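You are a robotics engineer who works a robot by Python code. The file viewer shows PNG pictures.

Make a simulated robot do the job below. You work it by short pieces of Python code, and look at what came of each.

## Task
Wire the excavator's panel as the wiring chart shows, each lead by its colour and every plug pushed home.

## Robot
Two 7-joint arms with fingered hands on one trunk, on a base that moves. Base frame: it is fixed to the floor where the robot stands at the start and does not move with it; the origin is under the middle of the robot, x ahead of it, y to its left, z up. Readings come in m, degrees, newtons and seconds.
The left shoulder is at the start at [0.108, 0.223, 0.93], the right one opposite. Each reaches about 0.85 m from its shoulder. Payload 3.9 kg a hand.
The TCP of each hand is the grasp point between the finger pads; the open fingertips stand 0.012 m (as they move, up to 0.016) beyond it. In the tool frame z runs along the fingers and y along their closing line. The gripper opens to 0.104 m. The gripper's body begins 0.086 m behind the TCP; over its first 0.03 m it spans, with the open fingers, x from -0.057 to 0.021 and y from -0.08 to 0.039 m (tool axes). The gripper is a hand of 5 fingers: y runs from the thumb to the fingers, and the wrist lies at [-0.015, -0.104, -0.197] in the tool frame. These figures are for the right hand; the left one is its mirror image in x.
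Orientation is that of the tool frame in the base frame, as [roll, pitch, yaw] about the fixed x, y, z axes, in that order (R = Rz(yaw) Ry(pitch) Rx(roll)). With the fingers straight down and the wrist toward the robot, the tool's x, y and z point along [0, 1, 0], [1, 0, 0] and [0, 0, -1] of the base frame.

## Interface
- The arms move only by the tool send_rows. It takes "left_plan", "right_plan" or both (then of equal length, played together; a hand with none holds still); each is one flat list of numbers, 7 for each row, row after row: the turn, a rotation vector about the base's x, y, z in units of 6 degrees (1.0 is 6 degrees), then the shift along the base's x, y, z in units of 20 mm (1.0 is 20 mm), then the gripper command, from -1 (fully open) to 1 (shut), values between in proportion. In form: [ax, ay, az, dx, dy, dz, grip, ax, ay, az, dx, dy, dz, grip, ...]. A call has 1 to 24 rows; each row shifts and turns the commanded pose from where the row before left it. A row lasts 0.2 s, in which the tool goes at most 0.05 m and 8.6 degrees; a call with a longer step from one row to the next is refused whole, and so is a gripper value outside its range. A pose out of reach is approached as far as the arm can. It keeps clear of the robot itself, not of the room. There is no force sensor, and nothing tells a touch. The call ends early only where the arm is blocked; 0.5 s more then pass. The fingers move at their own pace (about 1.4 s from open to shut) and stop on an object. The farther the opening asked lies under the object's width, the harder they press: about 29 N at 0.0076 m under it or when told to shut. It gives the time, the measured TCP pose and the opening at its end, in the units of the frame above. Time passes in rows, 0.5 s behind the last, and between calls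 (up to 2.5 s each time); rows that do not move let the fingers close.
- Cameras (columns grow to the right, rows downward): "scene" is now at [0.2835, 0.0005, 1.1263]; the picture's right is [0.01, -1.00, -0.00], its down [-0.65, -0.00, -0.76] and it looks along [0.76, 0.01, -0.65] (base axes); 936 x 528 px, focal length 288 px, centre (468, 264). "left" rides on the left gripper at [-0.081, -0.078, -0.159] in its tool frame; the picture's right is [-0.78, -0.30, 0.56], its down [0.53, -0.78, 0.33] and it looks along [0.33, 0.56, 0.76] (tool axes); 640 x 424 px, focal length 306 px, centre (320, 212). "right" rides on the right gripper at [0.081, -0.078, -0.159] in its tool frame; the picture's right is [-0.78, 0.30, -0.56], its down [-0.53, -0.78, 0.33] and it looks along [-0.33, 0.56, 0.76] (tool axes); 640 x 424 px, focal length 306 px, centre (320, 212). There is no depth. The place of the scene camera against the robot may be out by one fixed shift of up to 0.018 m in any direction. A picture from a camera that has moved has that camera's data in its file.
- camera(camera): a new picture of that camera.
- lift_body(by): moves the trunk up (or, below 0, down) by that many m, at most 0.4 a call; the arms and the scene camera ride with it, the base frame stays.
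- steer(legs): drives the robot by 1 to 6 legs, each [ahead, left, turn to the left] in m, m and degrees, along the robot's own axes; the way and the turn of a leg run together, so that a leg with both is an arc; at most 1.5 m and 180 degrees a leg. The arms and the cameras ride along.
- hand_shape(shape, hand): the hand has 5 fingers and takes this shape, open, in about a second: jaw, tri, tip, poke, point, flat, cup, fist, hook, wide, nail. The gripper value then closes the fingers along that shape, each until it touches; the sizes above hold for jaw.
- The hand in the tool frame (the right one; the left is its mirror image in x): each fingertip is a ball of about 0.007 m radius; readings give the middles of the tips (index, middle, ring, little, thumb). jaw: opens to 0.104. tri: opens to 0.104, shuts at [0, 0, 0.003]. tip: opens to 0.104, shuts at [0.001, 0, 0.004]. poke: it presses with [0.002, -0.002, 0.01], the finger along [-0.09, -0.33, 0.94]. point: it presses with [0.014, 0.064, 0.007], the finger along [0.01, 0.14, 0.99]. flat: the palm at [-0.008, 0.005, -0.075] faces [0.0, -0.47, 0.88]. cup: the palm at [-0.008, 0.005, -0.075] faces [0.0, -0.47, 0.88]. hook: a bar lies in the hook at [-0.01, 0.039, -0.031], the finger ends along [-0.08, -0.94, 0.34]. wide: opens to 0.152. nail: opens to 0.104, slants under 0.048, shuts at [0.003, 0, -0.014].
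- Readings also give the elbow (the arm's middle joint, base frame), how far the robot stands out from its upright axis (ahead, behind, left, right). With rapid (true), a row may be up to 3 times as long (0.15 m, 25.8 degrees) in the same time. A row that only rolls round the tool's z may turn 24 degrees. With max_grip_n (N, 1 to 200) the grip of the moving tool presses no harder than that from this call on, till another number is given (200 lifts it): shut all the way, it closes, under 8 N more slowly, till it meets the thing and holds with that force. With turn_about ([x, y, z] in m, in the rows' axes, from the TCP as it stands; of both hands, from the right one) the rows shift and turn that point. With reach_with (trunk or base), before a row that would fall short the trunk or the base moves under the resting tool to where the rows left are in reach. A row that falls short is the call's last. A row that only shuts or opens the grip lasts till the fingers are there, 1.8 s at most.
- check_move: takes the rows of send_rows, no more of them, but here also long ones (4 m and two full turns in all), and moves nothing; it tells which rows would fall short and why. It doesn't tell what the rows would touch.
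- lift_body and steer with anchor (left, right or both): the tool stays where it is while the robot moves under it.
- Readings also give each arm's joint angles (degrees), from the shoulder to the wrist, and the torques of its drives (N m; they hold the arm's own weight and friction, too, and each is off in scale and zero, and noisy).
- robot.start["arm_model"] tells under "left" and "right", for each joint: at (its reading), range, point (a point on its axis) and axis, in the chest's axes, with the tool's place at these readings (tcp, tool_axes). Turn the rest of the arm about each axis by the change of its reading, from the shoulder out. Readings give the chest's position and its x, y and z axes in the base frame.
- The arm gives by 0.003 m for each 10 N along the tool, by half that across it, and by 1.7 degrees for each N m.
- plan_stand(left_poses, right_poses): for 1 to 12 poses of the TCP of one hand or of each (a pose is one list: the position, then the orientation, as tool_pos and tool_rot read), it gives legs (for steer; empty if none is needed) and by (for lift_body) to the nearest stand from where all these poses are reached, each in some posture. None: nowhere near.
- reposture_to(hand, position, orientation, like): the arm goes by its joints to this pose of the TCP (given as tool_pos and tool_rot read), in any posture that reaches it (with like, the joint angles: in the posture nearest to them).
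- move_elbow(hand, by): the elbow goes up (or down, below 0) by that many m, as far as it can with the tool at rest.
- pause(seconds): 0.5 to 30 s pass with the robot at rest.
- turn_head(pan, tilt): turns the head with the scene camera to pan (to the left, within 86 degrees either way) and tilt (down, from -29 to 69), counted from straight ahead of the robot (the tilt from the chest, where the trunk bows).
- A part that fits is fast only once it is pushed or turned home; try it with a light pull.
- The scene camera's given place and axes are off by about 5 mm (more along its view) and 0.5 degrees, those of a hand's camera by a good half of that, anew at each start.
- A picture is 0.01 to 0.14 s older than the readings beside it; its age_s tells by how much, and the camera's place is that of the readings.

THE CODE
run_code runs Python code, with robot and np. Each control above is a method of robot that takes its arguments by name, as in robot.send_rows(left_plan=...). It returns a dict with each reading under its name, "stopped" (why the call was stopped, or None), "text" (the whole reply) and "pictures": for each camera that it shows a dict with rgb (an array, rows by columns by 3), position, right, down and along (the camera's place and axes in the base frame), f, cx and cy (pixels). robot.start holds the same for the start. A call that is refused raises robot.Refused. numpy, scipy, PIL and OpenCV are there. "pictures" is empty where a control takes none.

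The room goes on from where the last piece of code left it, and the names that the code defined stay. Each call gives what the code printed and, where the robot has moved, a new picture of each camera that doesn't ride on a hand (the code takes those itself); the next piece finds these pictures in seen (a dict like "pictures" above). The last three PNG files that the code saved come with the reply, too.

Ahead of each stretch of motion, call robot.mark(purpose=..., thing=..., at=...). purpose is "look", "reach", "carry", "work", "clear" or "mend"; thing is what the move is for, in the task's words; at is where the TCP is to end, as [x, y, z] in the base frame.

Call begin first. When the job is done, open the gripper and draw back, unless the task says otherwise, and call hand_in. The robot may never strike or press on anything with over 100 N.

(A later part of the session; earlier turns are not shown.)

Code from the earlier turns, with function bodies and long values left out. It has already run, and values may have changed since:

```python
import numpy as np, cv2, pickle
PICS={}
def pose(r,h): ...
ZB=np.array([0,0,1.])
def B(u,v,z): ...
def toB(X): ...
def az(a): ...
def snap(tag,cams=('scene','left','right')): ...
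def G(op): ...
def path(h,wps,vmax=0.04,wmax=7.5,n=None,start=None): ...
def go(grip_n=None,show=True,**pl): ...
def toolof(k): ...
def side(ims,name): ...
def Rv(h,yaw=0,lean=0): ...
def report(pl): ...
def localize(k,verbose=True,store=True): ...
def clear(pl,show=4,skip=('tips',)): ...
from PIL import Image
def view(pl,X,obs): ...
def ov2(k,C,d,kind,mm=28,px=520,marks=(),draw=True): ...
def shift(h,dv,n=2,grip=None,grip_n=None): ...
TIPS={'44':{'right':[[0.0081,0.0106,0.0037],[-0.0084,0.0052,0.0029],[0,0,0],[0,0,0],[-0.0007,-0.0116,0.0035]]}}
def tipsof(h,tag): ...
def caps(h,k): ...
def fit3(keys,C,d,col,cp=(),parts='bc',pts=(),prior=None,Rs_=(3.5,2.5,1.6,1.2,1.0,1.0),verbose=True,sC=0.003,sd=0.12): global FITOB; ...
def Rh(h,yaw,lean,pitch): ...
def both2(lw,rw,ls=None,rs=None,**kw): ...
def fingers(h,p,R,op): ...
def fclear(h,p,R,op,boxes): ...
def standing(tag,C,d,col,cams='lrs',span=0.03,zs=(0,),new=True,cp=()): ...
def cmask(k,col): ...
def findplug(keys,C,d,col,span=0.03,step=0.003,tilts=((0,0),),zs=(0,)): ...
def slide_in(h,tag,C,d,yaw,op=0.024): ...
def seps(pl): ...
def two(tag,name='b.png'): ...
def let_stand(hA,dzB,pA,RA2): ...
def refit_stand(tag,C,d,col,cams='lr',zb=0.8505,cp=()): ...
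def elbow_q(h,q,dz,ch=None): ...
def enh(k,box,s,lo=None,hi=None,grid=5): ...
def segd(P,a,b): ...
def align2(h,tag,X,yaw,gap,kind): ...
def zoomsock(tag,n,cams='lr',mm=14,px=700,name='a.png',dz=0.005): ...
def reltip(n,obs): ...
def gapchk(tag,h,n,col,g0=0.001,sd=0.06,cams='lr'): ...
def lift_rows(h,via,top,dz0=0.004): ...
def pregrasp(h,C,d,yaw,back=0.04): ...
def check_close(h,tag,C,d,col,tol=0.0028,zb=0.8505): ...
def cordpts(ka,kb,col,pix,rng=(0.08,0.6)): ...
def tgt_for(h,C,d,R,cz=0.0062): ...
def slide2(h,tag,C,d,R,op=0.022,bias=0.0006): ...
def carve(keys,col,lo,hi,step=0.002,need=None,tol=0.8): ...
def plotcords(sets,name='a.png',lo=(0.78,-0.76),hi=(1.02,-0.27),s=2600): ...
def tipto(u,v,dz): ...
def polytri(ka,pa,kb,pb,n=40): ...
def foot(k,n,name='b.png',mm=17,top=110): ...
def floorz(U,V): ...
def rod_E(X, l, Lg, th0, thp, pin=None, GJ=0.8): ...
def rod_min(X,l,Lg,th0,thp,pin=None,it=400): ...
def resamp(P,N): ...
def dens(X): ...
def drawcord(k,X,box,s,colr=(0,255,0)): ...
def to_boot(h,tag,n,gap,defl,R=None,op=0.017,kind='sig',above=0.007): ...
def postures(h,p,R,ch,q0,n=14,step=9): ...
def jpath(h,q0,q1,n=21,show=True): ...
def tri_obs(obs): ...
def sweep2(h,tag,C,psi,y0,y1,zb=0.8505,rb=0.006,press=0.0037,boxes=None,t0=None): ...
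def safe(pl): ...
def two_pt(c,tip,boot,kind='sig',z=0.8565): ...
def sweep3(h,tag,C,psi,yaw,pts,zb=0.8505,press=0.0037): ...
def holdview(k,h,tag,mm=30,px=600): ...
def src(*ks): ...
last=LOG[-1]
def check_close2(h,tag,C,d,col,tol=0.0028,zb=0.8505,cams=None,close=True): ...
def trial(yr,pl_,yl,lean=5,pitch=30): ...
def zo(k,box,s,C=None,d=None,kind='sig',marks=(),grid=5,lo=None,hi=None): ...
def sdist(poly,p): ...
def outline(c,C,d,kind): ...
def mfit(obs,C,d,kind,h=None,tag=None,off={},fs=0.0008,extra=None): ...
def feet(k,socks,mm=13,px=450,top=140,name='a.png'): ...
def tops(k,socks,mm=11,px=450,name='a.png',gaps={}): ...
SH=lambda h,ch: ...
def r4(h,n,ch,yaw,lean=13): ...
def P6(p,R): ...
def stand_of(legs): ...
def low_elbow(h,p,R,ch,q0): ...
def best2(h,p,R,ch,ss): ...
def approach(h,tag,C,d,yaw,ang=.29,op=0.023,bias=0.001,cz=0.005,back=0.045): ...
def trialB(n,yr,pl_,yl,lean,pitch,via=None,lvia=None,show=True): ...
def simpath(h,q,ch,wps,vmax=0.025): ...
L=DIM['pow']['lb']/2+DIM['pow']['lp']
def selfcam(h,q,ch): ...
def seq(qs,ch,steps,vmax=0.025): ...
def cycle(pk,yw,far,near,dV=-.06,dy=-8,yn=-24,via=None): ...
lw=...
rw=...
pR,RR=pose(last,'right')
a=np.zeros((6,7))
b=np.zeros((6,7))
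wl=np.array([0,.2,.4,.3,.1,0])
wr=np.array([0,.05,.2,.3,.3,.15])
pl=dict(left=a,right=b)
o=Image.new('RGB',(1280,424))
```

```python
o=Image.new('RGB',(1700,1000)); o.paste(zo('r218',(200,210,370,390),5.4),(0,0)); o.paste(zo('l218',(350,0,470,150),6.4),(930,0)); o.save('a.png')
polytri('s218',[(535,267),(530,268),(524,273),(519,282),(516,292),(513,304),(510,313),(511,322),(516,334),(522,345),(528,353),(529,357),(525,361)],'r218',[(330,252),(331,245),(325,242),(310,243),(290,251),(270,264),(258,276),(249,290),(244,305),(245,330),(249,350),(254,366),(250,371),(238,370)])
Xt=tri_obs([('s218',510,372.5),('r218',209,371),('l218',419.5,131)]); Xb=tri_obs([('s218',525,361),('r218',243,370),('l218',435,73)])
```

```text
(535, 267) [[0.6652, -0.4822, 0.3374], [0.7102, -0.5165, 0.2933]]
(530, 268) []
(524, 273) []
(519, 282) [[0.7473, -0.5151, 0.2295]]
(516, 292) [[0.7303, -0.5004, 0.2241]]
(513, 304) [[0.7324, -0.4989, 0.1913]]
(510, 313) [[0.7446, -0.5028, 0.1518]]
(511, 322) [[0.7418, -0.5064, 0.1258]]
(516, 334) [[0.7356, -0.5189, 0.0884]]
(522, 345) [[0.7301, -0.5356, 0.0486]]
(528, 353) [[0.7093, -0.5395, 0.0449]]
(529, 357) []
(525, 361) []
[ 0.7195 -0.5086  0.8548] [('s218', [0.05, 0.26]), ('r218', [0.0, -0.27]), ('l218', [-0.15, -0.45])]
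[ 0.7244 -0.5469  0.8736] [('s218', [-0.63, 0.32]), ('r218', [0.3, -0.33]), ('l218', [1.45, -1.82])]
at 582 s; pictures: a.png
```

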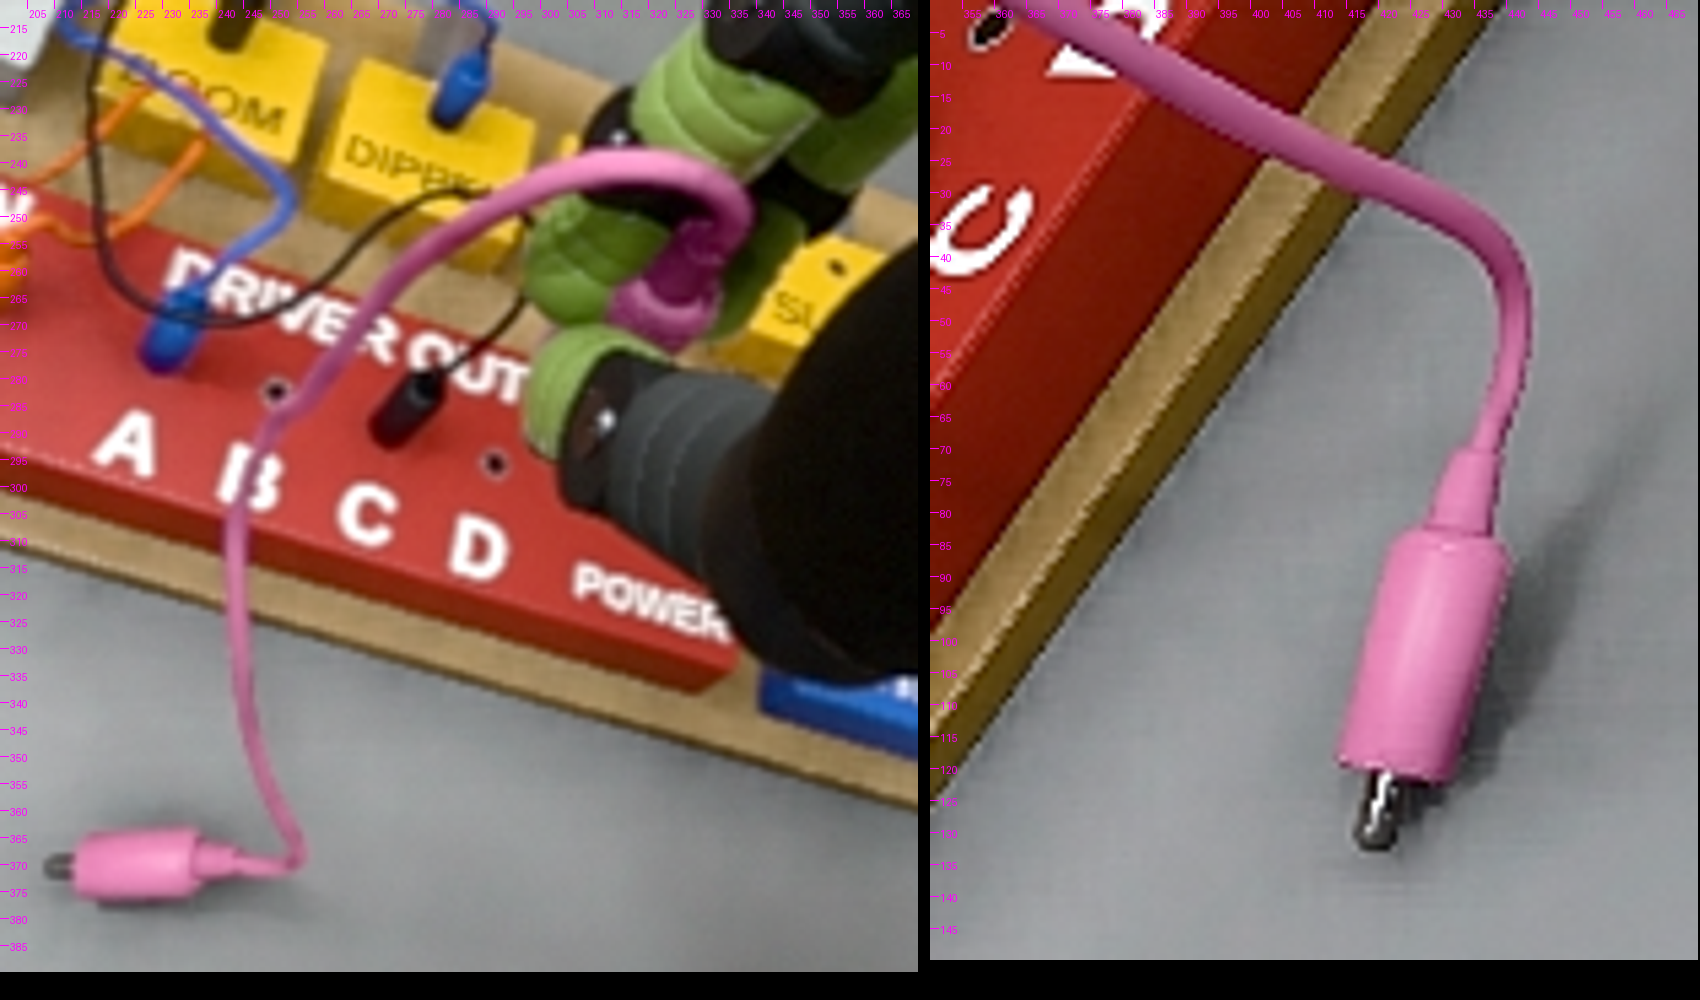

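```python
pL,RL=pose(last,'left'); pR,RR=pose(last,'right')
rw=[(pR+B(-.004,-.006,.022),RR,1),(pR+B(-.018,-.018,.036),RR,1)]
lw=[(B(.712,-.435,.893),Rh('left',0,8,4),G(.026))]
pl=both2(lw,rw,vmax=0.012); view(pl,B(.72,-.51,.872),'left')
if safe(pl):
    robot.mark(purpose='reach',thing='pink lead, first plug, upright grip',at=[float(x) for x in B(.72,-.51,.879)])
    r=go(**pl); print(r['right_fingertips'])
    snap('219'); TIPS['219']={hh:last[hh+'_fingertips'] for hh in('left','right')}
    for c in 'slr': localize(c+'219')
    Ct_,dt_=standing('219',B(.72,-.513,.872),-ZB,'pink',new=False,span=0.014)
    Ct_,dt_=refit_stand('219',Ct_,dt_,'pink',cams='lrs')
    o=Image.new('RGB',(1280,424))
    o.paste(Image.fromarray(PICS['l219']['rgb']),(0,0)); o.paste(Image.fromarray(PICS['r219']['rgb']),(640,0)); o.save('b.png')
```

```text
left 6 q [ 60.   7. -94. 101.  18. -96. 111.] elbow end [ 0.68 -0.1   1.1 ] minV -0.104 minZ 1.097 wrist [ 0.59 -0.39  1.08] err 0.0 margin 19.0
right 6 q [  51.   42.  -20.  132.   55. -100.   49.] elbow end [ 0.43 -0.74  1.12] minV -0.738 minZ 1.1 wrist [ 0.55 -0.58  1.35] err 0.0 margin 12.0
[(0.039, 'r:wallR', 5, 'elbow'), (0.056, 'l:gear', 5, 'elbow'), (0.065, 'l:pID', 5, 'fing'), (0.066, 'l:pIC', 5, 'fing'), (0.075, 'l:pIB', 5, 'fing')]
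left cam sees at [429. 215.] dist 0.216 elev 61.0 az -8 [(0.046, 'l:wrist'), (0.052, 'l:thenar'), (0.054, 'l:tips')]
head [(-0.017, 'l:wrist'), (0.001, 'l:bracket'), (0.007, 'l:flange')]
safe
t 583.6 stopped None base [0.3949, -0.1463, 2.2] chest [0.3692, -0.1493, 1.2596]
  left [0.8087, -0.2031, 0.8928] [176.2, 8.3, 107.1] open 0.0253 q [60.1, 6.9, -93.4, 100.8, 18.4, -96.1, 111.2] elbow [0.6817, 0.1063, 1.0949]
  right [0.8302, -0.3091, 1.1796] [167.8, -12.5, 102.0] open 0.0055 q [50.9, 41.8, -20.0, 131.5, 54.6, -99.7, 48.5] elbow [0.6304, -0.5755, 1.1197]
[[0.0077, 0.005, 0.0029], [-0.0099, 0.013, 0.0041], [-0.0245, -0.0038, -0.0662], [-0.0374, -0.0047, -0.0708], [0.0005, -0.007, 0.002]]
s219 7 marks rms 0.14 pn [ 0.1  0.1 -0.1] [-0.01 -0.01 -0.  ]
l219 3 marks rms 0.07 pn [0.5 0.1 0.3] [ 0.03 -0.04 -0.01]
r219 3 marks rms 0.1 pn [-0.7 -0.2  0.2] [ 0.03  0.09 -0.05]
coarse 2.17 [ 0.728 -0.527  0.872] [ 0.28 -0.14 -0.95]
fit n [6, 6, 22] rms 0.74 C [ 0.7282 -0.5278  0.8714] d [ 0.392 -0.187 -0.901] sd mm [0.99 0.18 1.68] deg [0.8 0.6]
tip z 0.8513 tilt 25.7
fit n [15, 4, 20] rms 0.81 C [ 0.7279 -0.5279  0.8705] d [ 0.442 -0.188 -0.877] sd mm [0.39 0.11 0.57] deg [1.4 0.9]
at 584 s; pictures: scene, a.png, b.png
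```

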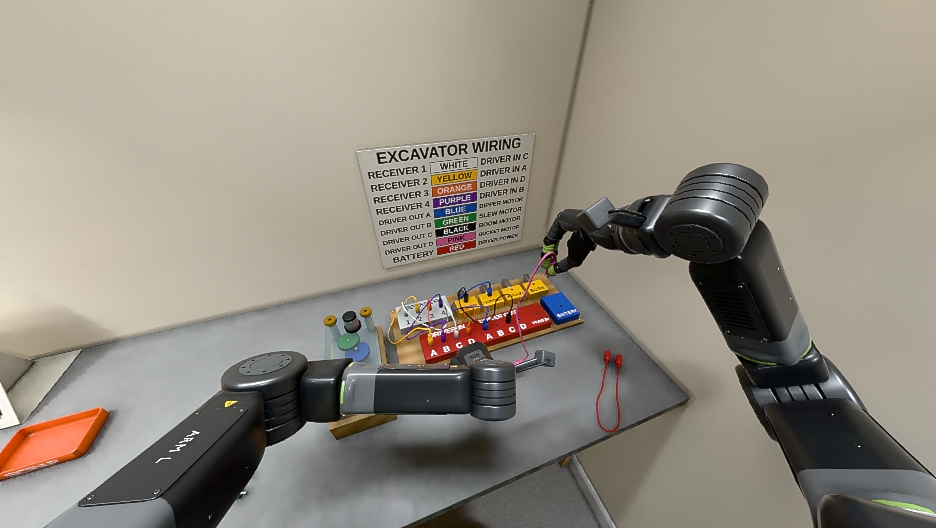

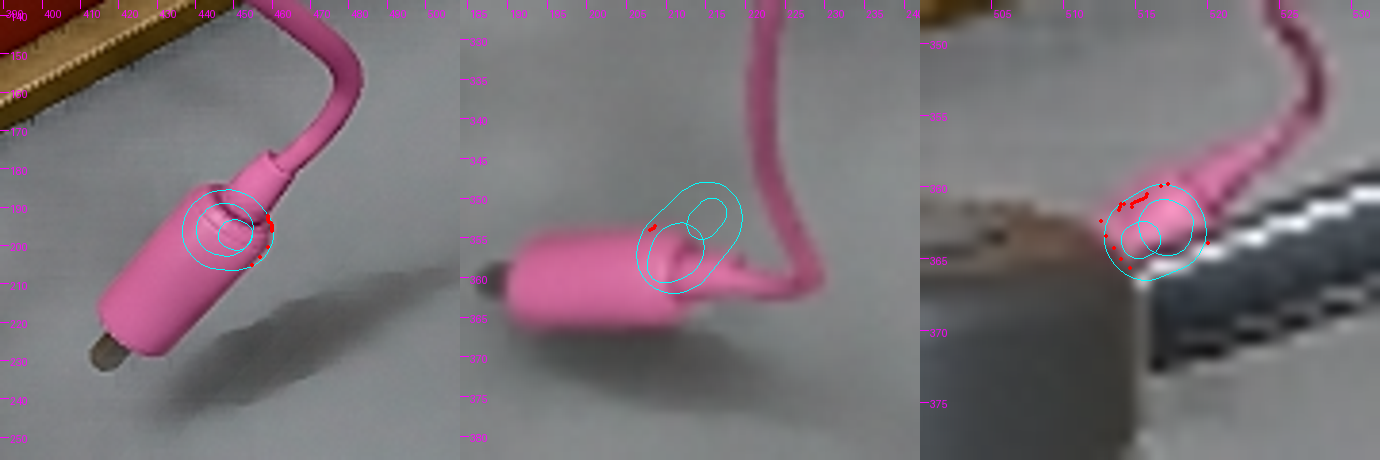

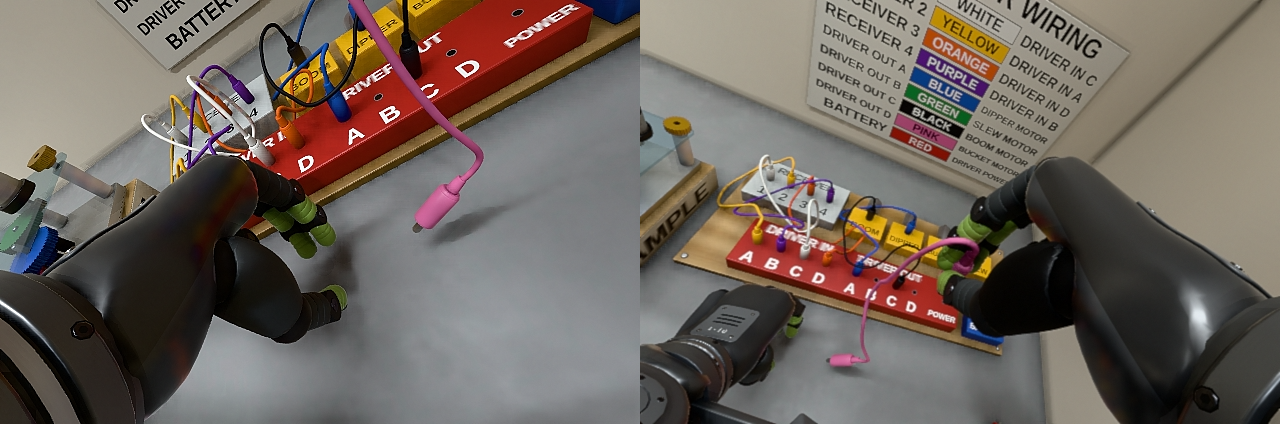

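```python
Xt=tri_obs([('r219',187,360.3),('l219',415,230.5)]); Xb=tri_obs([('s219',522.5,358.5),('r219',219,360.5),('l219',462.5,178.5)])
dd=(Xt-Xb)/np.linalg.norm(Xt-Xb); print(np.linalg.norm(Xt-Xb),toB(dd))
Ct_,dt_=fit3(['l219','r219'],Xb+dd*0.0232,dd,'pink',(),parts='bcp',sd=0.2); print('tip',toB(Ct_+dt_*L).round(4))
side([ov2(k,Ct_,dt_,'pow',mm=45,px=600) for k in('l219','r219')],'a.png')
polytri('l219',[(470,170),(479,160),(478,150),(465,139),(445,125),(425,101),(400,70),(380,40),(360,8)],'r219',[(219,361),(226,361.5),(229,359),(225,350),(222,338),(223,325),(227,305),(231,296),(240,282),(255,268),(275,255),(300,244)])
```

```text
[ 0.7122 -0.4977  0.8791] [('r219', [-0.01, -0.0]), ('l219', [0.01, -0.01])]
[ 0.7141 -0.533   0.9055] [('s219', [0.39, 0.29]), ('r219', [-0.26, -0.71]), ('l219', [-0.13, -0.3])]
0.04405649975229481 [-0.0419  0.8003 -0.5981]
fit n [52, 53] rms 0.72 C [ 0.7131 -0.5151  0.892 ] d [-0.044  0.799 -0.6  ] sd mm [0.14 0.07 0.26] deg [0.6 0.4]
tip [ 0.7121 -0.4973  0.8787]
(470, 170) [[0.711, -0.5363, 0.0275], [0.7268, -0.5434, 0.0026]]
(479, 160) [[0.7141, -0.5429, 0.0271], [0.7167, -0.5442, 0.0232]]
(478, 150) [[0.7106, -0.5411, 0.0406], [0.7127, -0.5422, 0.0376]]
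(465, 139) [[0.7008, -0.5314, 0.066], [0.7133, -0.537, 0.0497]]
(445, 125) [[0.7159, -0.5304, 0.0624]]
(425, 101) [[0.7157, -0.5246, 0.0813]]
(400, 70) [[0.7177, -0.5194, 0.099]]
(380, 40) [[0.7196, -0.5166, 0.1124], [0.8423, -0.5434, 0.0383]]
(360, 8) [[0.7216, -0.5144, 0.1242], [0.8019, -0.53, 0.0858]]
at 584 s; pictures: a.png
```

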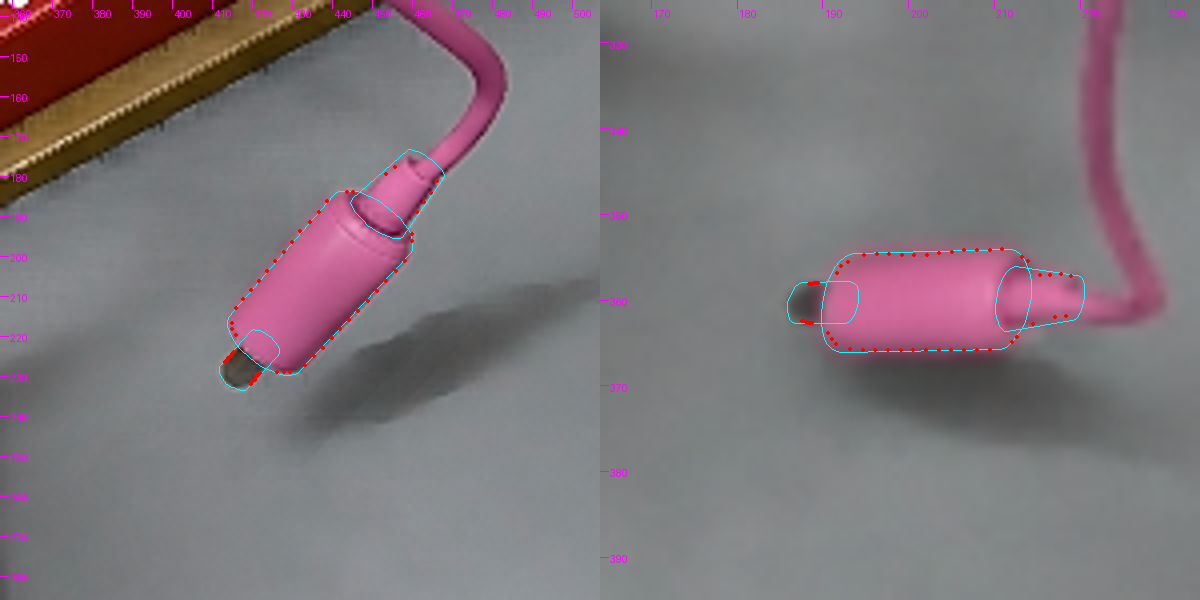

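```python
cord=np.array([B(.7141,-.5429,.9137),B(.7127,-.5422,.9242),B(.7133,-.537,.9363),B(.7159,-.5304,.949),B(.7157,-.5246,.968),B(.7177,-.5194,.9856),B(.7196,-.5166,.999),B(.7216,-.5144,1.011)])
for lean in (10,14):
    Rg=Rh('left',2,lean,2); dtl=Rg.T@dt_; tg=Ct_-Rg@(np.array([0,0.0003,.004])+dtl*.003)
    print(lean,dtl.round(2),toB(tg).round(4),((cord-tg)@Rg*1000).round().tolist())
Rg=Rh('left',2,13,2); dtl=Rg.T@dt_; tg=Ct_-Rg@(np.array([0,0.0003,.004])+dtl*.003)
t,Rt=toolof('l219'); b_=az(92)
rows=path('left',[(tg+b_*.04,Rg,G(.027),.02),(tg+b_*.014,Rg,G(.027),.013),(tg,Rg,G(.027),.008)],start=(t,Rt))
pl=dict(left=rows); report(pl); clear(pl); safe(pl)
```

```text
10 [ 0.89 -0.04  0.45] [ 0.7128 -0.5168  0.8978] [[-28.0, 1.0, -11.0], [-30.0, -0.0, -22.0], [-27.0, 1.0, -34.0], [-22.0, 4.0, -48.0], [-20.0, 5.0, -68.0], [-18.0, 8.0, -86.0], [-18.0, 10.0, -99.0], [-18.0, 13.0, -112.0]]
14 [ 0.92 -0.04  0.39] [ 0.7128 -0.5165  0.8977] [[-29.0, 1.0, -9.0], [-31.0, -0.0, -20.0], [-29.0, 1.0, -32.0], [-26.0, 4.0, -46.0], [-25.0, 5.0, -66.0], [-24.0, 8.0, -84.0], [-25.0, 10.0, -98.0], [-26.0, 13.0, -110.0]]
left 7 q [ 60.  -4. -90.  85.  19. -91. 112.] elbow end [ 0.66 -0.16  1.1 ] minV -0.164 minZ 1.093 wrist [ 0.6  -0.46  1.08] err 0.0 margin 19.0
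[(0.052, 'l:gear', 1, 'elbow'), (0.061, 'l:pOA', 4, 'fing'), (0.064, 'l:pID', 1, 'fing'), (0.067, 'l:pIC', 0, 'fing')]
safe
at 584 s; pictures: scene
```

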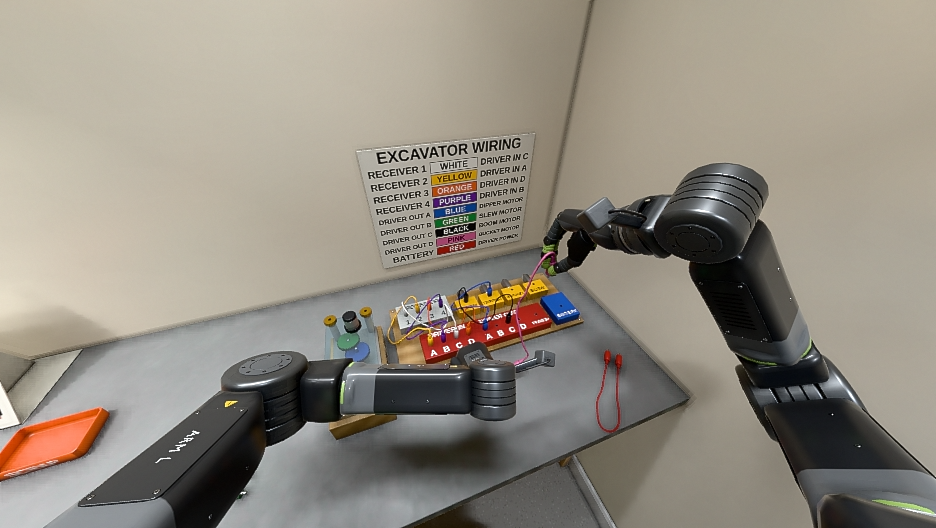

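```python
snap('220',('left','right')); localize('l220'); localize('r220')
C2,d2=fit3(['l220','r220'],Ct_,dt_,'pink',(),parts='bcp',sd=0.2); print(np.linalg.norm(C2-Ct_))
if np.linalg.norm(C2-Ct_)<0.002:
    robot.mark(purpose='reach',thing='pink lead, first plug, hanging',at=[float(x) for x in tg])
    r=go(**pl)
    snap('221'); TIPS['221']={hh:last[hh+'_fingertips'] for hh in('left','right')}
    for c in 'slr': localize(c+'221')
    C3,d3=fit3(['l221'],C2,d2,'pink',caps('left','221'),parts='bcp',sd=0.1,prior=lambda C,d:(C[2]-C2[2])/0.0007)
    t,R=toolof('l221'); print((R.T@(C3-t)*1000).round(1),(R.T@d3).round(2))
    side([ov2(k,C3,d3,'pow',mm=45,px=600) for k in('l221','r221')],'a.png')
```

```text
l220 4 marks rms 0.09 pn [0.5 0.2 0.4] [ 0.1  -0.02 -0.1 ]
r220 3 marks rms 0.11 pn [-0.6 -0.1  0. ] [ 0.03  0.1  -0.07]
fit n [54, 53] rms 1.1 C [ 0.7125 -0.5146  0.8885] d [-0.084  0.835 -0.544] sd mm [0.15 0.07 0.29] deg [0.7 0.5]
0.003590870784119352
at 584 s; pictures: none, as the robot has not moved
```

```python
Ct_,dt_=C2,d2
Rg=Rh('left',4,12,2); dtl=Rg.T@dt_; tg=Ct_-Rg@(np.array([0,0.0003,.004])+dtl*.003); print(dtl.round(2),toB(tg).round(4))
t,Rt=toolof('l220'); b_=az(94)
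rows=path('left',[(tg+b_*.04,Rg,G(.027),.02),(tg+b_*.014,Rg,G(.027),.013),(tg,Rg,G(.027),.008)],start=(t,Rt))
pl=dict(left=rows); report(pl); clear(pl)
if safe(pl):
    robot.mark(purpose='reach',thing='pink lead, first plug, hanging',at=[float(x) for x in tg])
    r=go(**pl)
    snap('221'); TIPS['221']={hh:last[hh+'_fingertips'] for hh in('left','right')}
    for c in 'slr': localize(c+'221')
    C3,d3=fit3(['l221'],C2,d2,'pink',caps('left','221'),parts='bcp',sd=0.1,prior=lambda C,d:(C[2]-C2[2])/0.0007)
    t,R=toolof('l221'); print((R.T@(C3-t)*1000).round(1),(R.T@d3).round(2))
    side([ov2(k,C3,d3,'pow',mm=45,px=600) for k in('l221','r221')],'a.png')
```

```text
[ 0.93 -0.04  0.36] [ 0.7123 -0.5163  0.8941]
left 7 q [ 59.  -6. -90.  84.  19. -92. 113.] elbow end [ 0.66 -0.17  1.09] minV -0.171 minZ 1.09 wrist [ 0.6  -0.47  1.08] err 0.0 margin 17.0
[(0.051, 'l:gear', 1, 'elbow'), (0.062, 'l:pOA', 5, 'fing'), (0.065, 'l:pID', 0, 'fing'), (0.067, 'l:pIC', 0, 'fing')]
safe
t 586.1 stopped None base [0.3949, -0.1463, 2.2] chest [0.3696, -0.1511, 1.258]
  left [0.8335, -0.2796, 0.8948] [178.1, 11.7, 110.8] open 0.027 q [59.5, -5.6, -90.4, 84.0, 19.0, -92.3, 112.0] elbow [0.6814, 0.0353, 1.0936]
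s221 8 marks rms 0.11 pn [ 0.1 -0.  -0. ] [ 0.01 -0.01 -0.01]
l221 5 marks rms 0.21 pn [ 0.7 -0.2 -0.1] [0.02 0.05 0.07]
r221 3 marks rms 0.11 pn [-0.6 -0.2  0.1] [ 0.03  0.09 -0.07]
fit n [36] rms 1.17 C [ 0.7094 -0.5133  0.889 ] d [-0.064  0.813 -0.579] sd mm [0.25 0.3  0.63] deg [0.8 0.5]
[ 4.  -2.6  5.1] [ 0.92 -0.03  0.4 ]
at 587 s; pictures: scene, a.png
```

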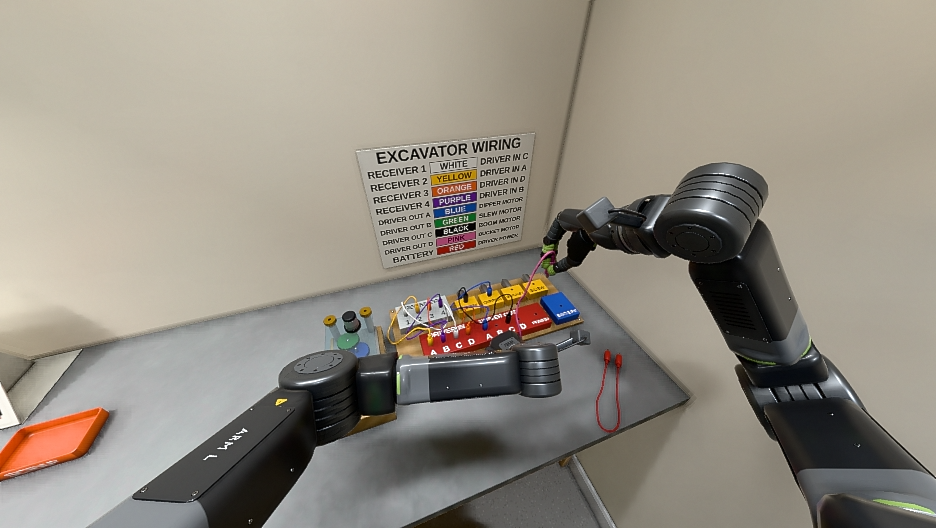

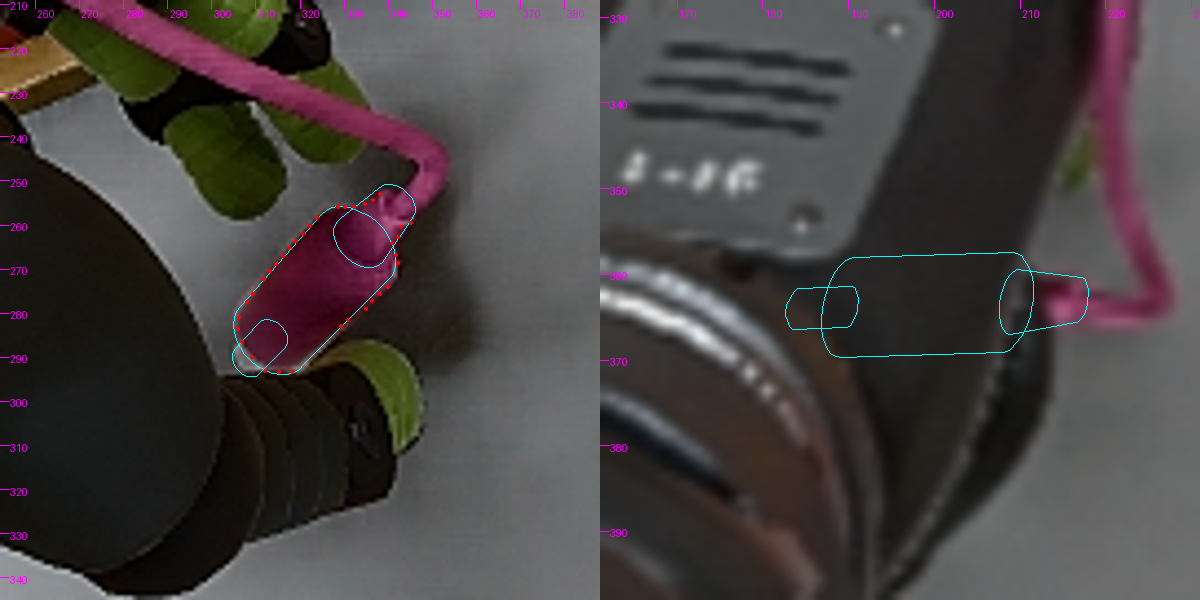

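```python
rows=np.zeros((2,7)); rows[0,3:6]=R@np.array([.0014,-.002,.0004])/.02; rows[0,6]=G(.02); rows[1,6]=1
r=go(left=rows,grip_n=3.5); print(r['left_fingertips'],r['right_fingertips'])
def holdL(tag,C,d,h='left',col='pink',px=600,cams=None):
    snap(tag); TIPS[tag]={hh:last[hh+'_fingertips'] for hh in('left','right')}
    for c in 'slr': localize(c+tag,verbose=False)
    t,R=toolof(h[0]+tag); TW=t+tipsof(h,tag)[[0,1,4]]@R.T
    def pr(C,d):
        e=np.linalg.norm(np.cross(TW-C,d),axis=1); return np.r_[(e-e.mean())/0.0008,(e.mean()-0.0066-0.0058)/0.001]
    C,d=fit3([c+tag for c in (cams or h[0])],C,d,col,caps(h,tag),parts='bc',sd=0.3,prior=pr); print('in tool',(R.T@(C-t)*1000).round(1),(R.T@d).round(2))
    side([ov2(h[0]+tag,C,d,'pow',mm=40,px=px),ov2(h[0]+tag,C,d,'pow',mm=40,px=px,draw=False)],'a.png'); return C,d
C4,d4=holdL('222',C3,d3)
```

```text
t 588.3 stopped None base [0.3949, -0.1463, 2.2] chest [0.3695, -0.151, 1.258]
  left [0.8318, -0.279, 0.8926] [177.9, 11.9, 110.7] open 0.0098 q [59.3, -5.5, -90.5, 84.3, 18.8, -92.5, 112.2] elbow [0.6786, 0.0345, 1.093]
[[-0.0083, 0.0099, 0.004], [0.0082, 0.0112, 0.0035], [0.025, -0.0066, -0.0608], [0.0362, -0.0078, -0.0654], [-0.0004, -0.0132, 0.0029]] [[0.0079, 0.0042, 0.0029], [-0.0099, 0.013, 0.0041], [-0.0245, -0.0038, -0.0662], [-0.0374, -0.0047, -0.0708], [0.0023, -0.0064, 0.0021]]
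fit n [22] rms 0.72 C [ 0.7094 -0.5142  0.8905] d [ 0.011  0.728 -0.686] sd mm [0.43 0.49 0.91] deg [2.2 0.7]
in tool [ 1.4 -0.8  2.6] [0.85 0.04 0.52]
at 588 s; pictures: scene, a.png
```

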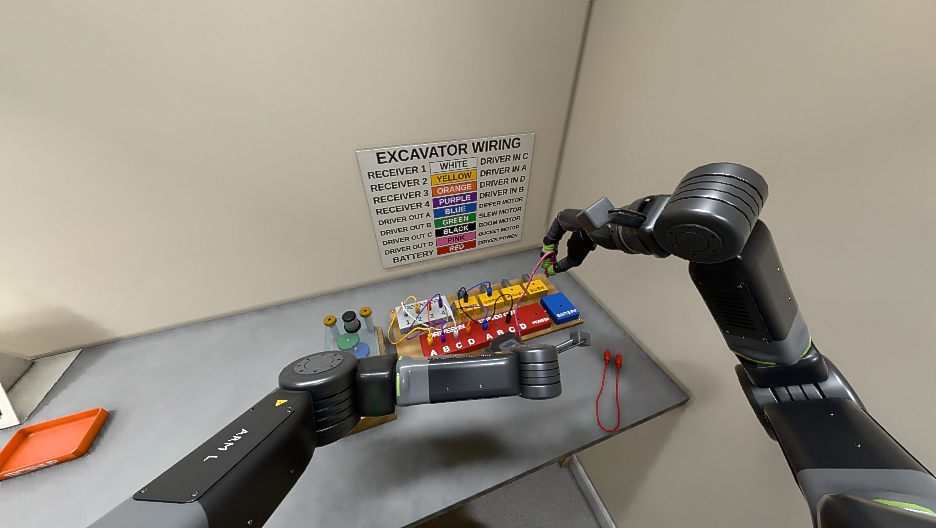

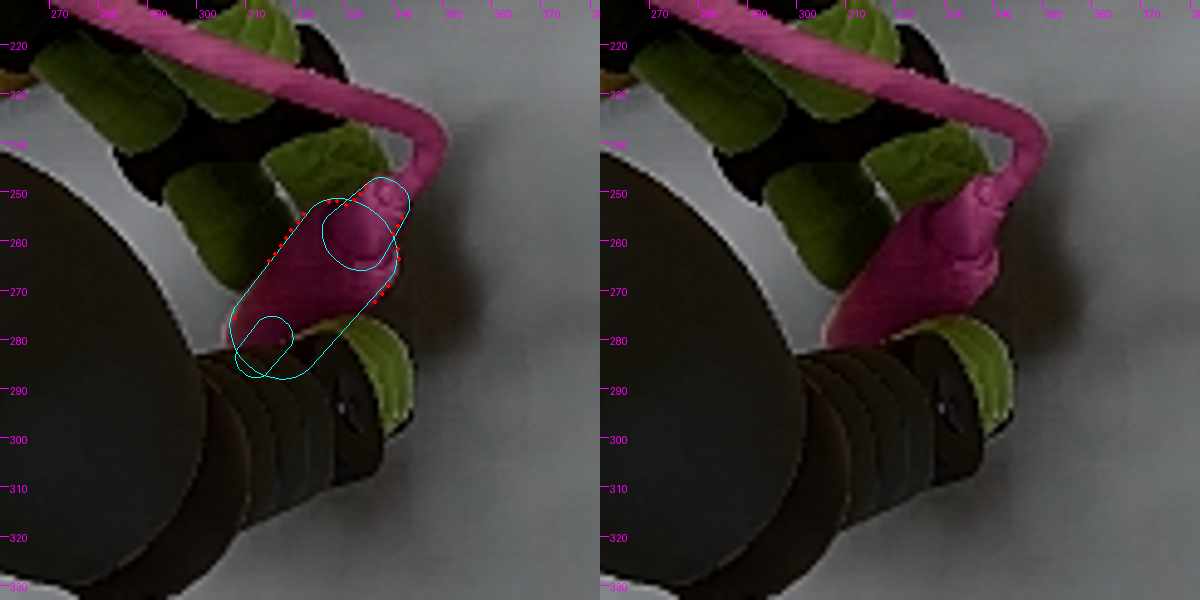

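```python
robot.mark(purpose='mend',thing='pink lead: draw the kinked cord straight so the plug turns upright',at=[float(x) for x in pose(last,'left')[0]-ZB*.018])
t0_,R0_=toolof('l222'); Ctl,dtl=R0_.T@(C4-t0_),R0_.T@d4
r=shift('left',B(0,0,-.017),n=3); print(r['right_fingertips'])
t,R=pose(last,'left'); C4,d4=holdL('223',t+R@Ctl,R@dtl)
side([zo('s223',(490,230,590,360),6),zo('r223',(200,210,370,390),4.3)],'b.png')
```

```text
t 589.2 stopped None base [0.3949, -0.1463, 2.2] chest [0.3695, -0.151, 1.2579]
 moved mm [ -0.5  -0.7 -17.6] asked [  0.   0. -17.] F (array([0.7, 0.4, 0.9]), array([-0.66, -0.32, -0.33,  0.12,  0.02,  0.02,  0.04])) open 0.0082 [[-0.0083, 0.0099, 0.004], [0.0082, 0.0112, 0.0035], [-0.0004, -0.0132, 0.0029]]
[[0.0079, 0.0042, 0.0029], [-0.0099, 0.013, 0.0041], [-0.0245, -0.0038, -0.0662], [-0.0374, -0.0047, -0.0708], [0.0023, -0.0064, 0.0021]]
fit n [22] rms 0.75 C [ 0.7084 -0.5144  0.8732] d [-0.05   0.745 -0.665] sd mm [0.48 0.5  0.86] deg [3.1 1. ]
in tool [ 2.2 -1.   2.8] [ 0.87 -0.02  0.5 ]
at 589 s; pictures: scene, a.png, b.png
```

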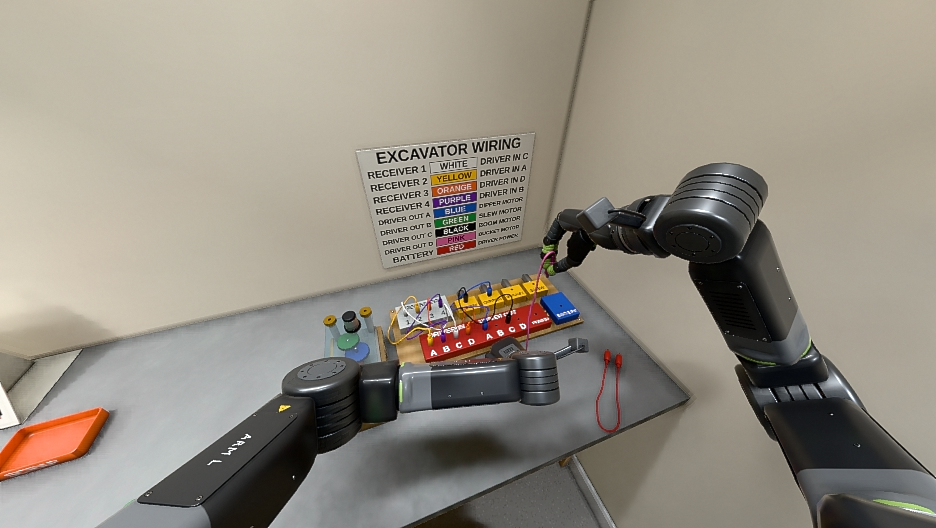

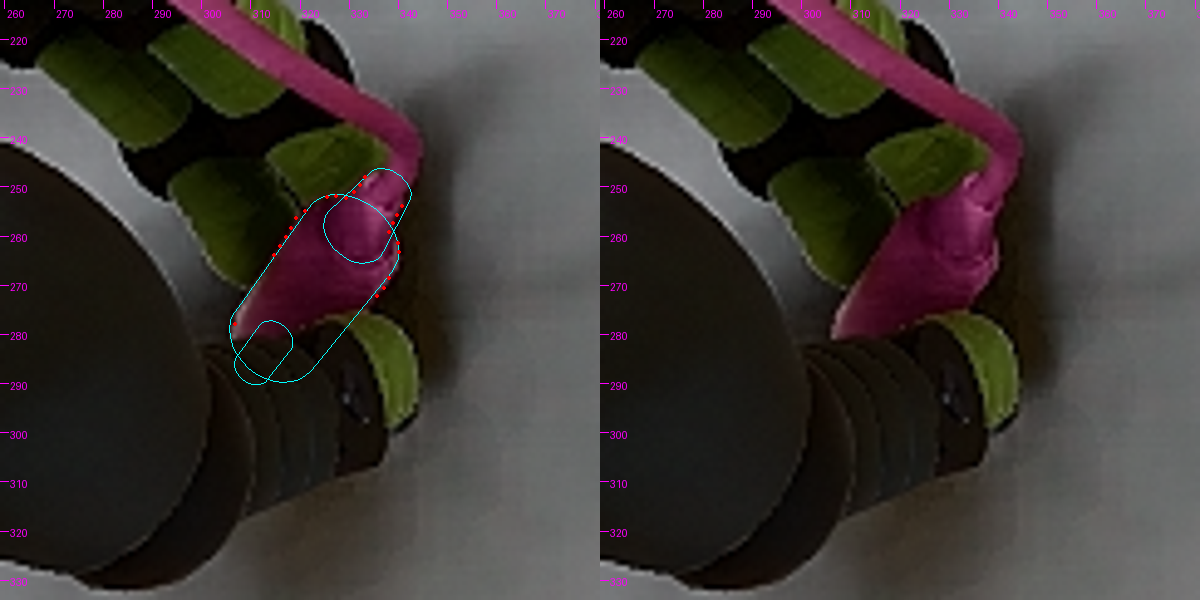

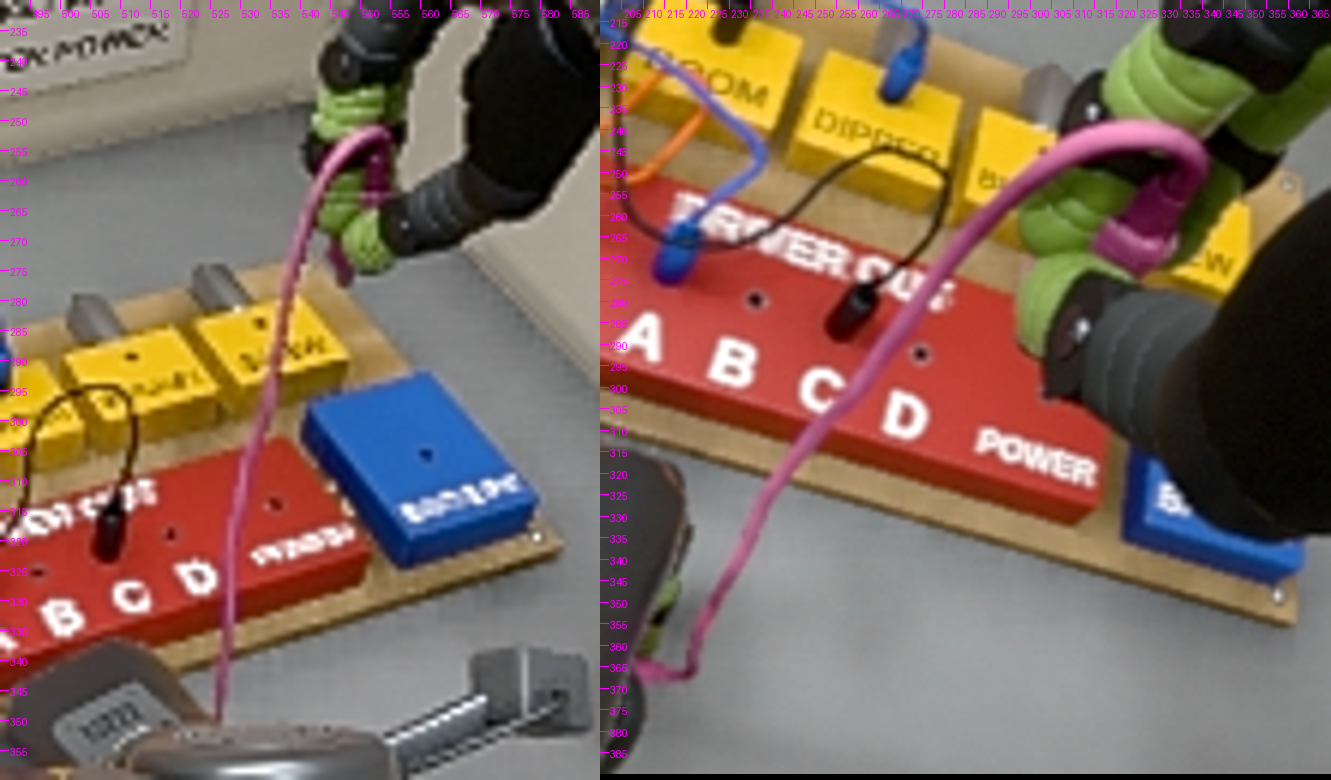

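```python
t0_,R0_=toolof('l223'); Ctl,dtl=R0_.T@(C4-t0_),R0_.T@d4
r=shift('right',B(0,0,.010),n=3); print(r['left_fingertips'])
t,R=pose(last,'left'); C4,d4=holdL('224',t+R@Ctl,R@dtl)
side([zo('s224',(490,230,590,360),6),zo('r224',(200,210,370,390),4.3)],'b.png')
```

```text
t 590.4 stopped None base [0.3949, -0.1463, 2.2] chest [0.3695, -0.1509, 1.258]
 moved mm [-0.2  0.7 10.2] asked [ 0.  0. 10.] F (array([-1.8, -0.2, -1.5]), array([ 1.16, -0.34,  0.27, -0.57,  0.12,  0.04, -0.03])) open 0.0052 [[0.0079, 0.0042, 0.0029], [-0.0099, 0.013, 0.0041], [0.0023, -0.0064, 0.0021]]
[[-0.0079, 0.0087, 0.0036], [0.009, 0.0114, 0.0042], [0.0256, -0.0054, -0.0614], [0.0366, -0.0074, -0.0678], [-0.0005, -0.011, 0.0014]]
fit n [2] rms 0.52 C [ 0.7103 -0.5146  0.8731] d [ 0.083  0.64  -0.764] sd mm [0.59 1.87 2.67] deg [5.3 7.9]
in tool [1.9 0.4 3.1] [0.78 0.1  0.62]
at 591 s; pictures: scene, a.png, b.png
```

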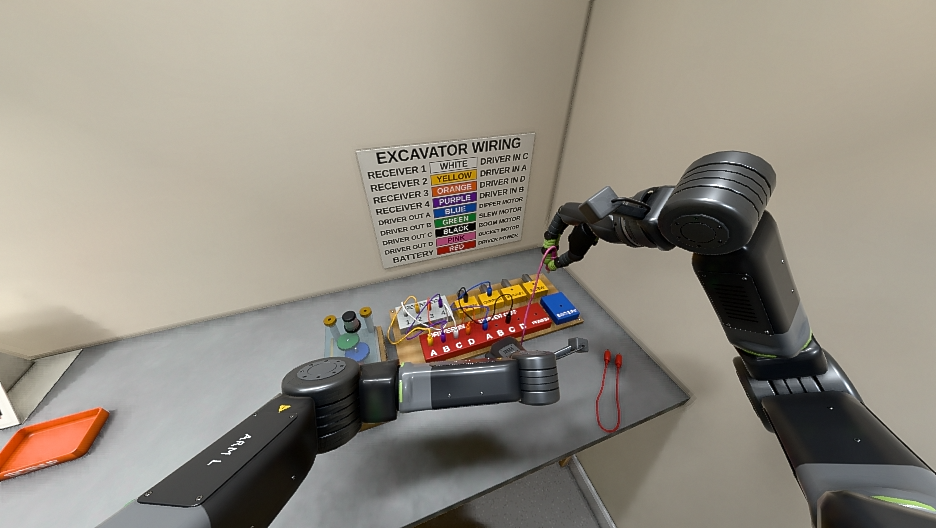

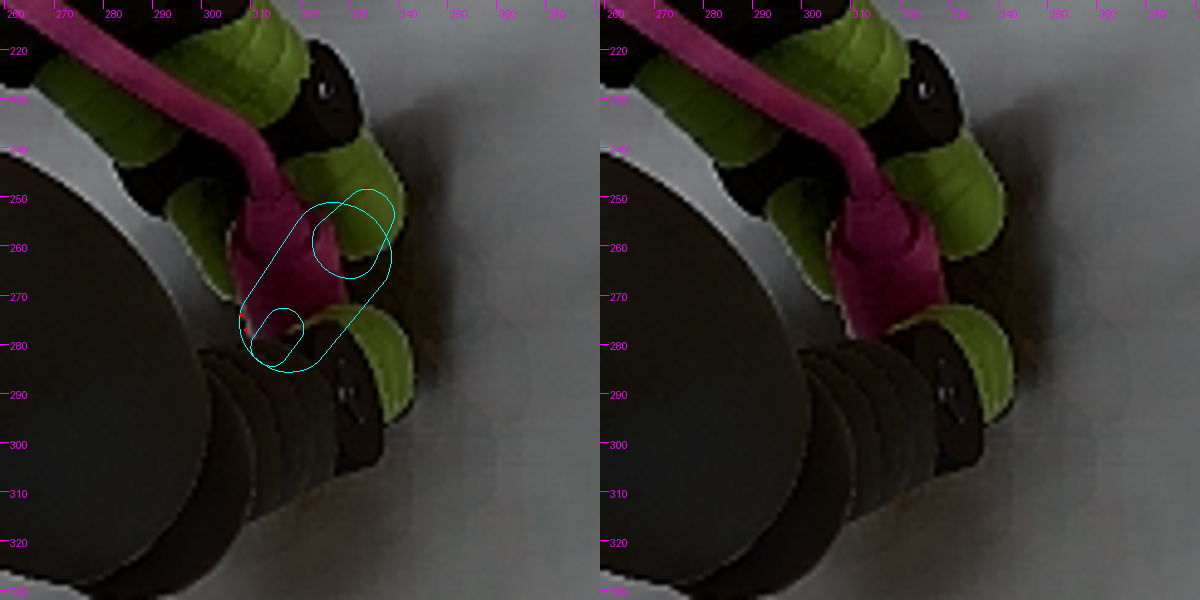

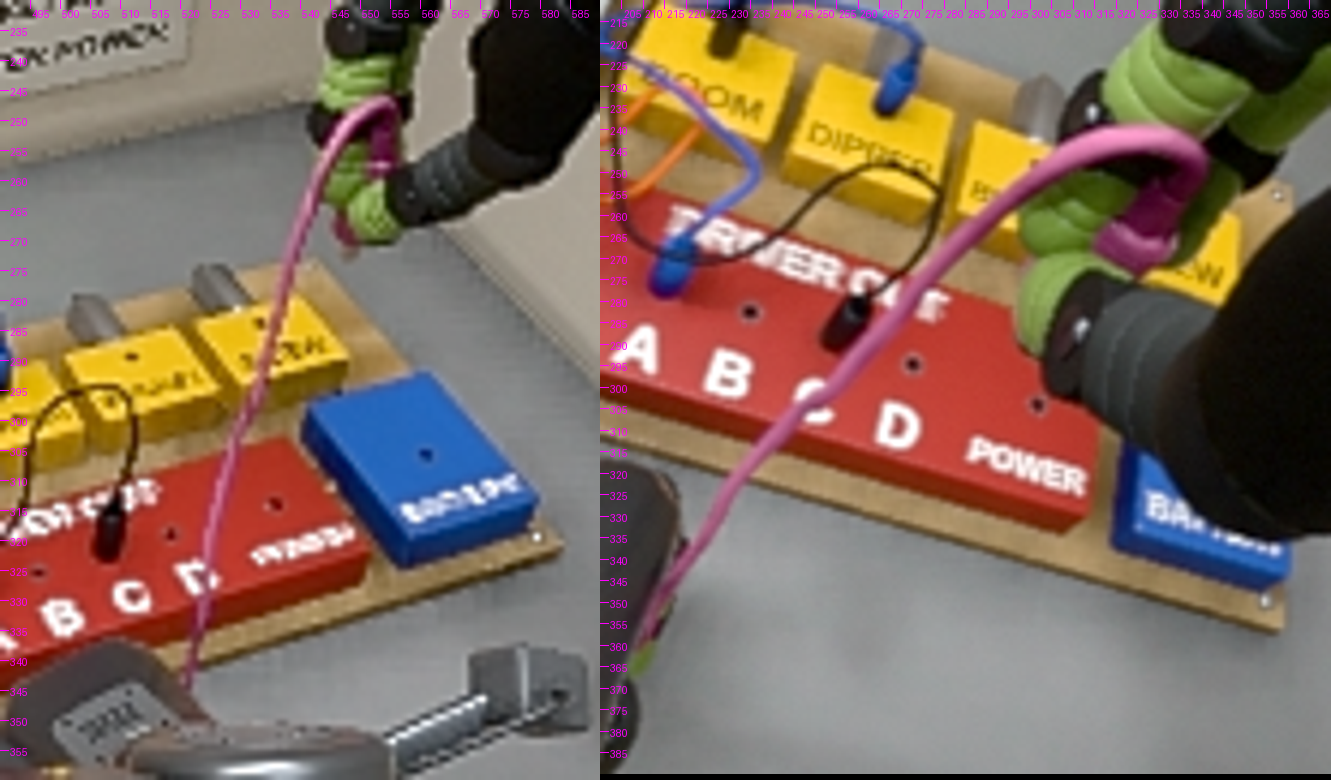

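```python
t,R=toolof('l224')
obs=[('l224','b',[(306,256),(306.3,263),(307.5,270),(309,276.5),(313,279),(326,254),(327.8,262),(329.3,270),(321,251)]),('l224','c',[(308.5,250.5),(319,249),(308.3,256),(323,257),(315,262.5)])]
C4,d4=mfit(obs,t+R@np.array([.003,0,.003]),R@np.array([.45,-.08,.89]),'pow','left','224',fs=0.0008)
side([ov2('l224',C4,d4,'pow',mm=30,px=700),ov2('l224',C4,d4,'pow',mm=30,px=700,draw=False)],'a.png')
```

```text
rms 1.16 sd [0.42 0.37 0.96 0.04 0.03] d [-0.218  0.286 -0.933]
in tool [0.0041 0.0004 0.0019] [ 0.483 -0.231  0.845] fd [13.3 12.1 12.3]
at 591 s; pictures: a.png
```

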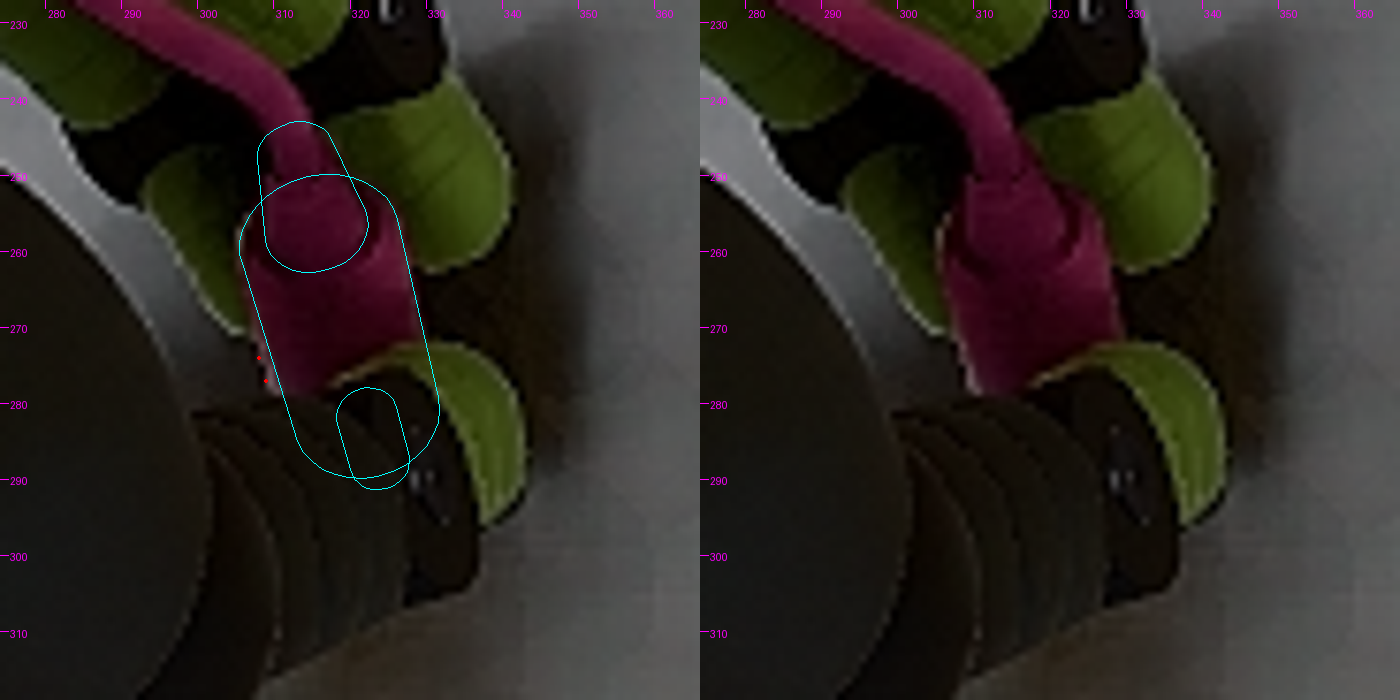

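```python
r=shift('right',B(0,0,.0035),n=2); print(r['left_fingertips'])
snap('225'); TIPS['225']={hh:last[hh+'_fingertips'] for hh in('left','right')}
for c in 'slr': localize(c+'225',verbose=False)
side([zo('l224',(290,230,350,300),11,lo=0,hi=130),zo('l225',(290,230,350,300),11,lo=0,hi=130)],'a.png')
```

```text
t 592.2 stopped None base [0.3949, -0.1463, 2.2] chest [0.3694, -0.1511, 1.2582]
 moved mm [-0.  -1.5  3.2] asked [0.  0.  3.5] F (array([ 0.7, -0.6, -0.7]), array([-0.06, -0.41,  0.47,  0.37, -0.11, -0.06,  0.12])) open 0.0051 [[0.0079, 0.0042, 0.0029], [-0.0099, 0.013, 0.0041], [0.0023, -0.0064, 0.0021]]
[[-0.009, 0.0079, 0.0043], [0.0095, 0.0099, 0.0027], [0.0256, -0.0054, -0.0614], [0.0366, -0.0074, -0.0678], [0.0008, -0.0124, 0.0034]]
at 593 s; pictures: scene, a.png
```

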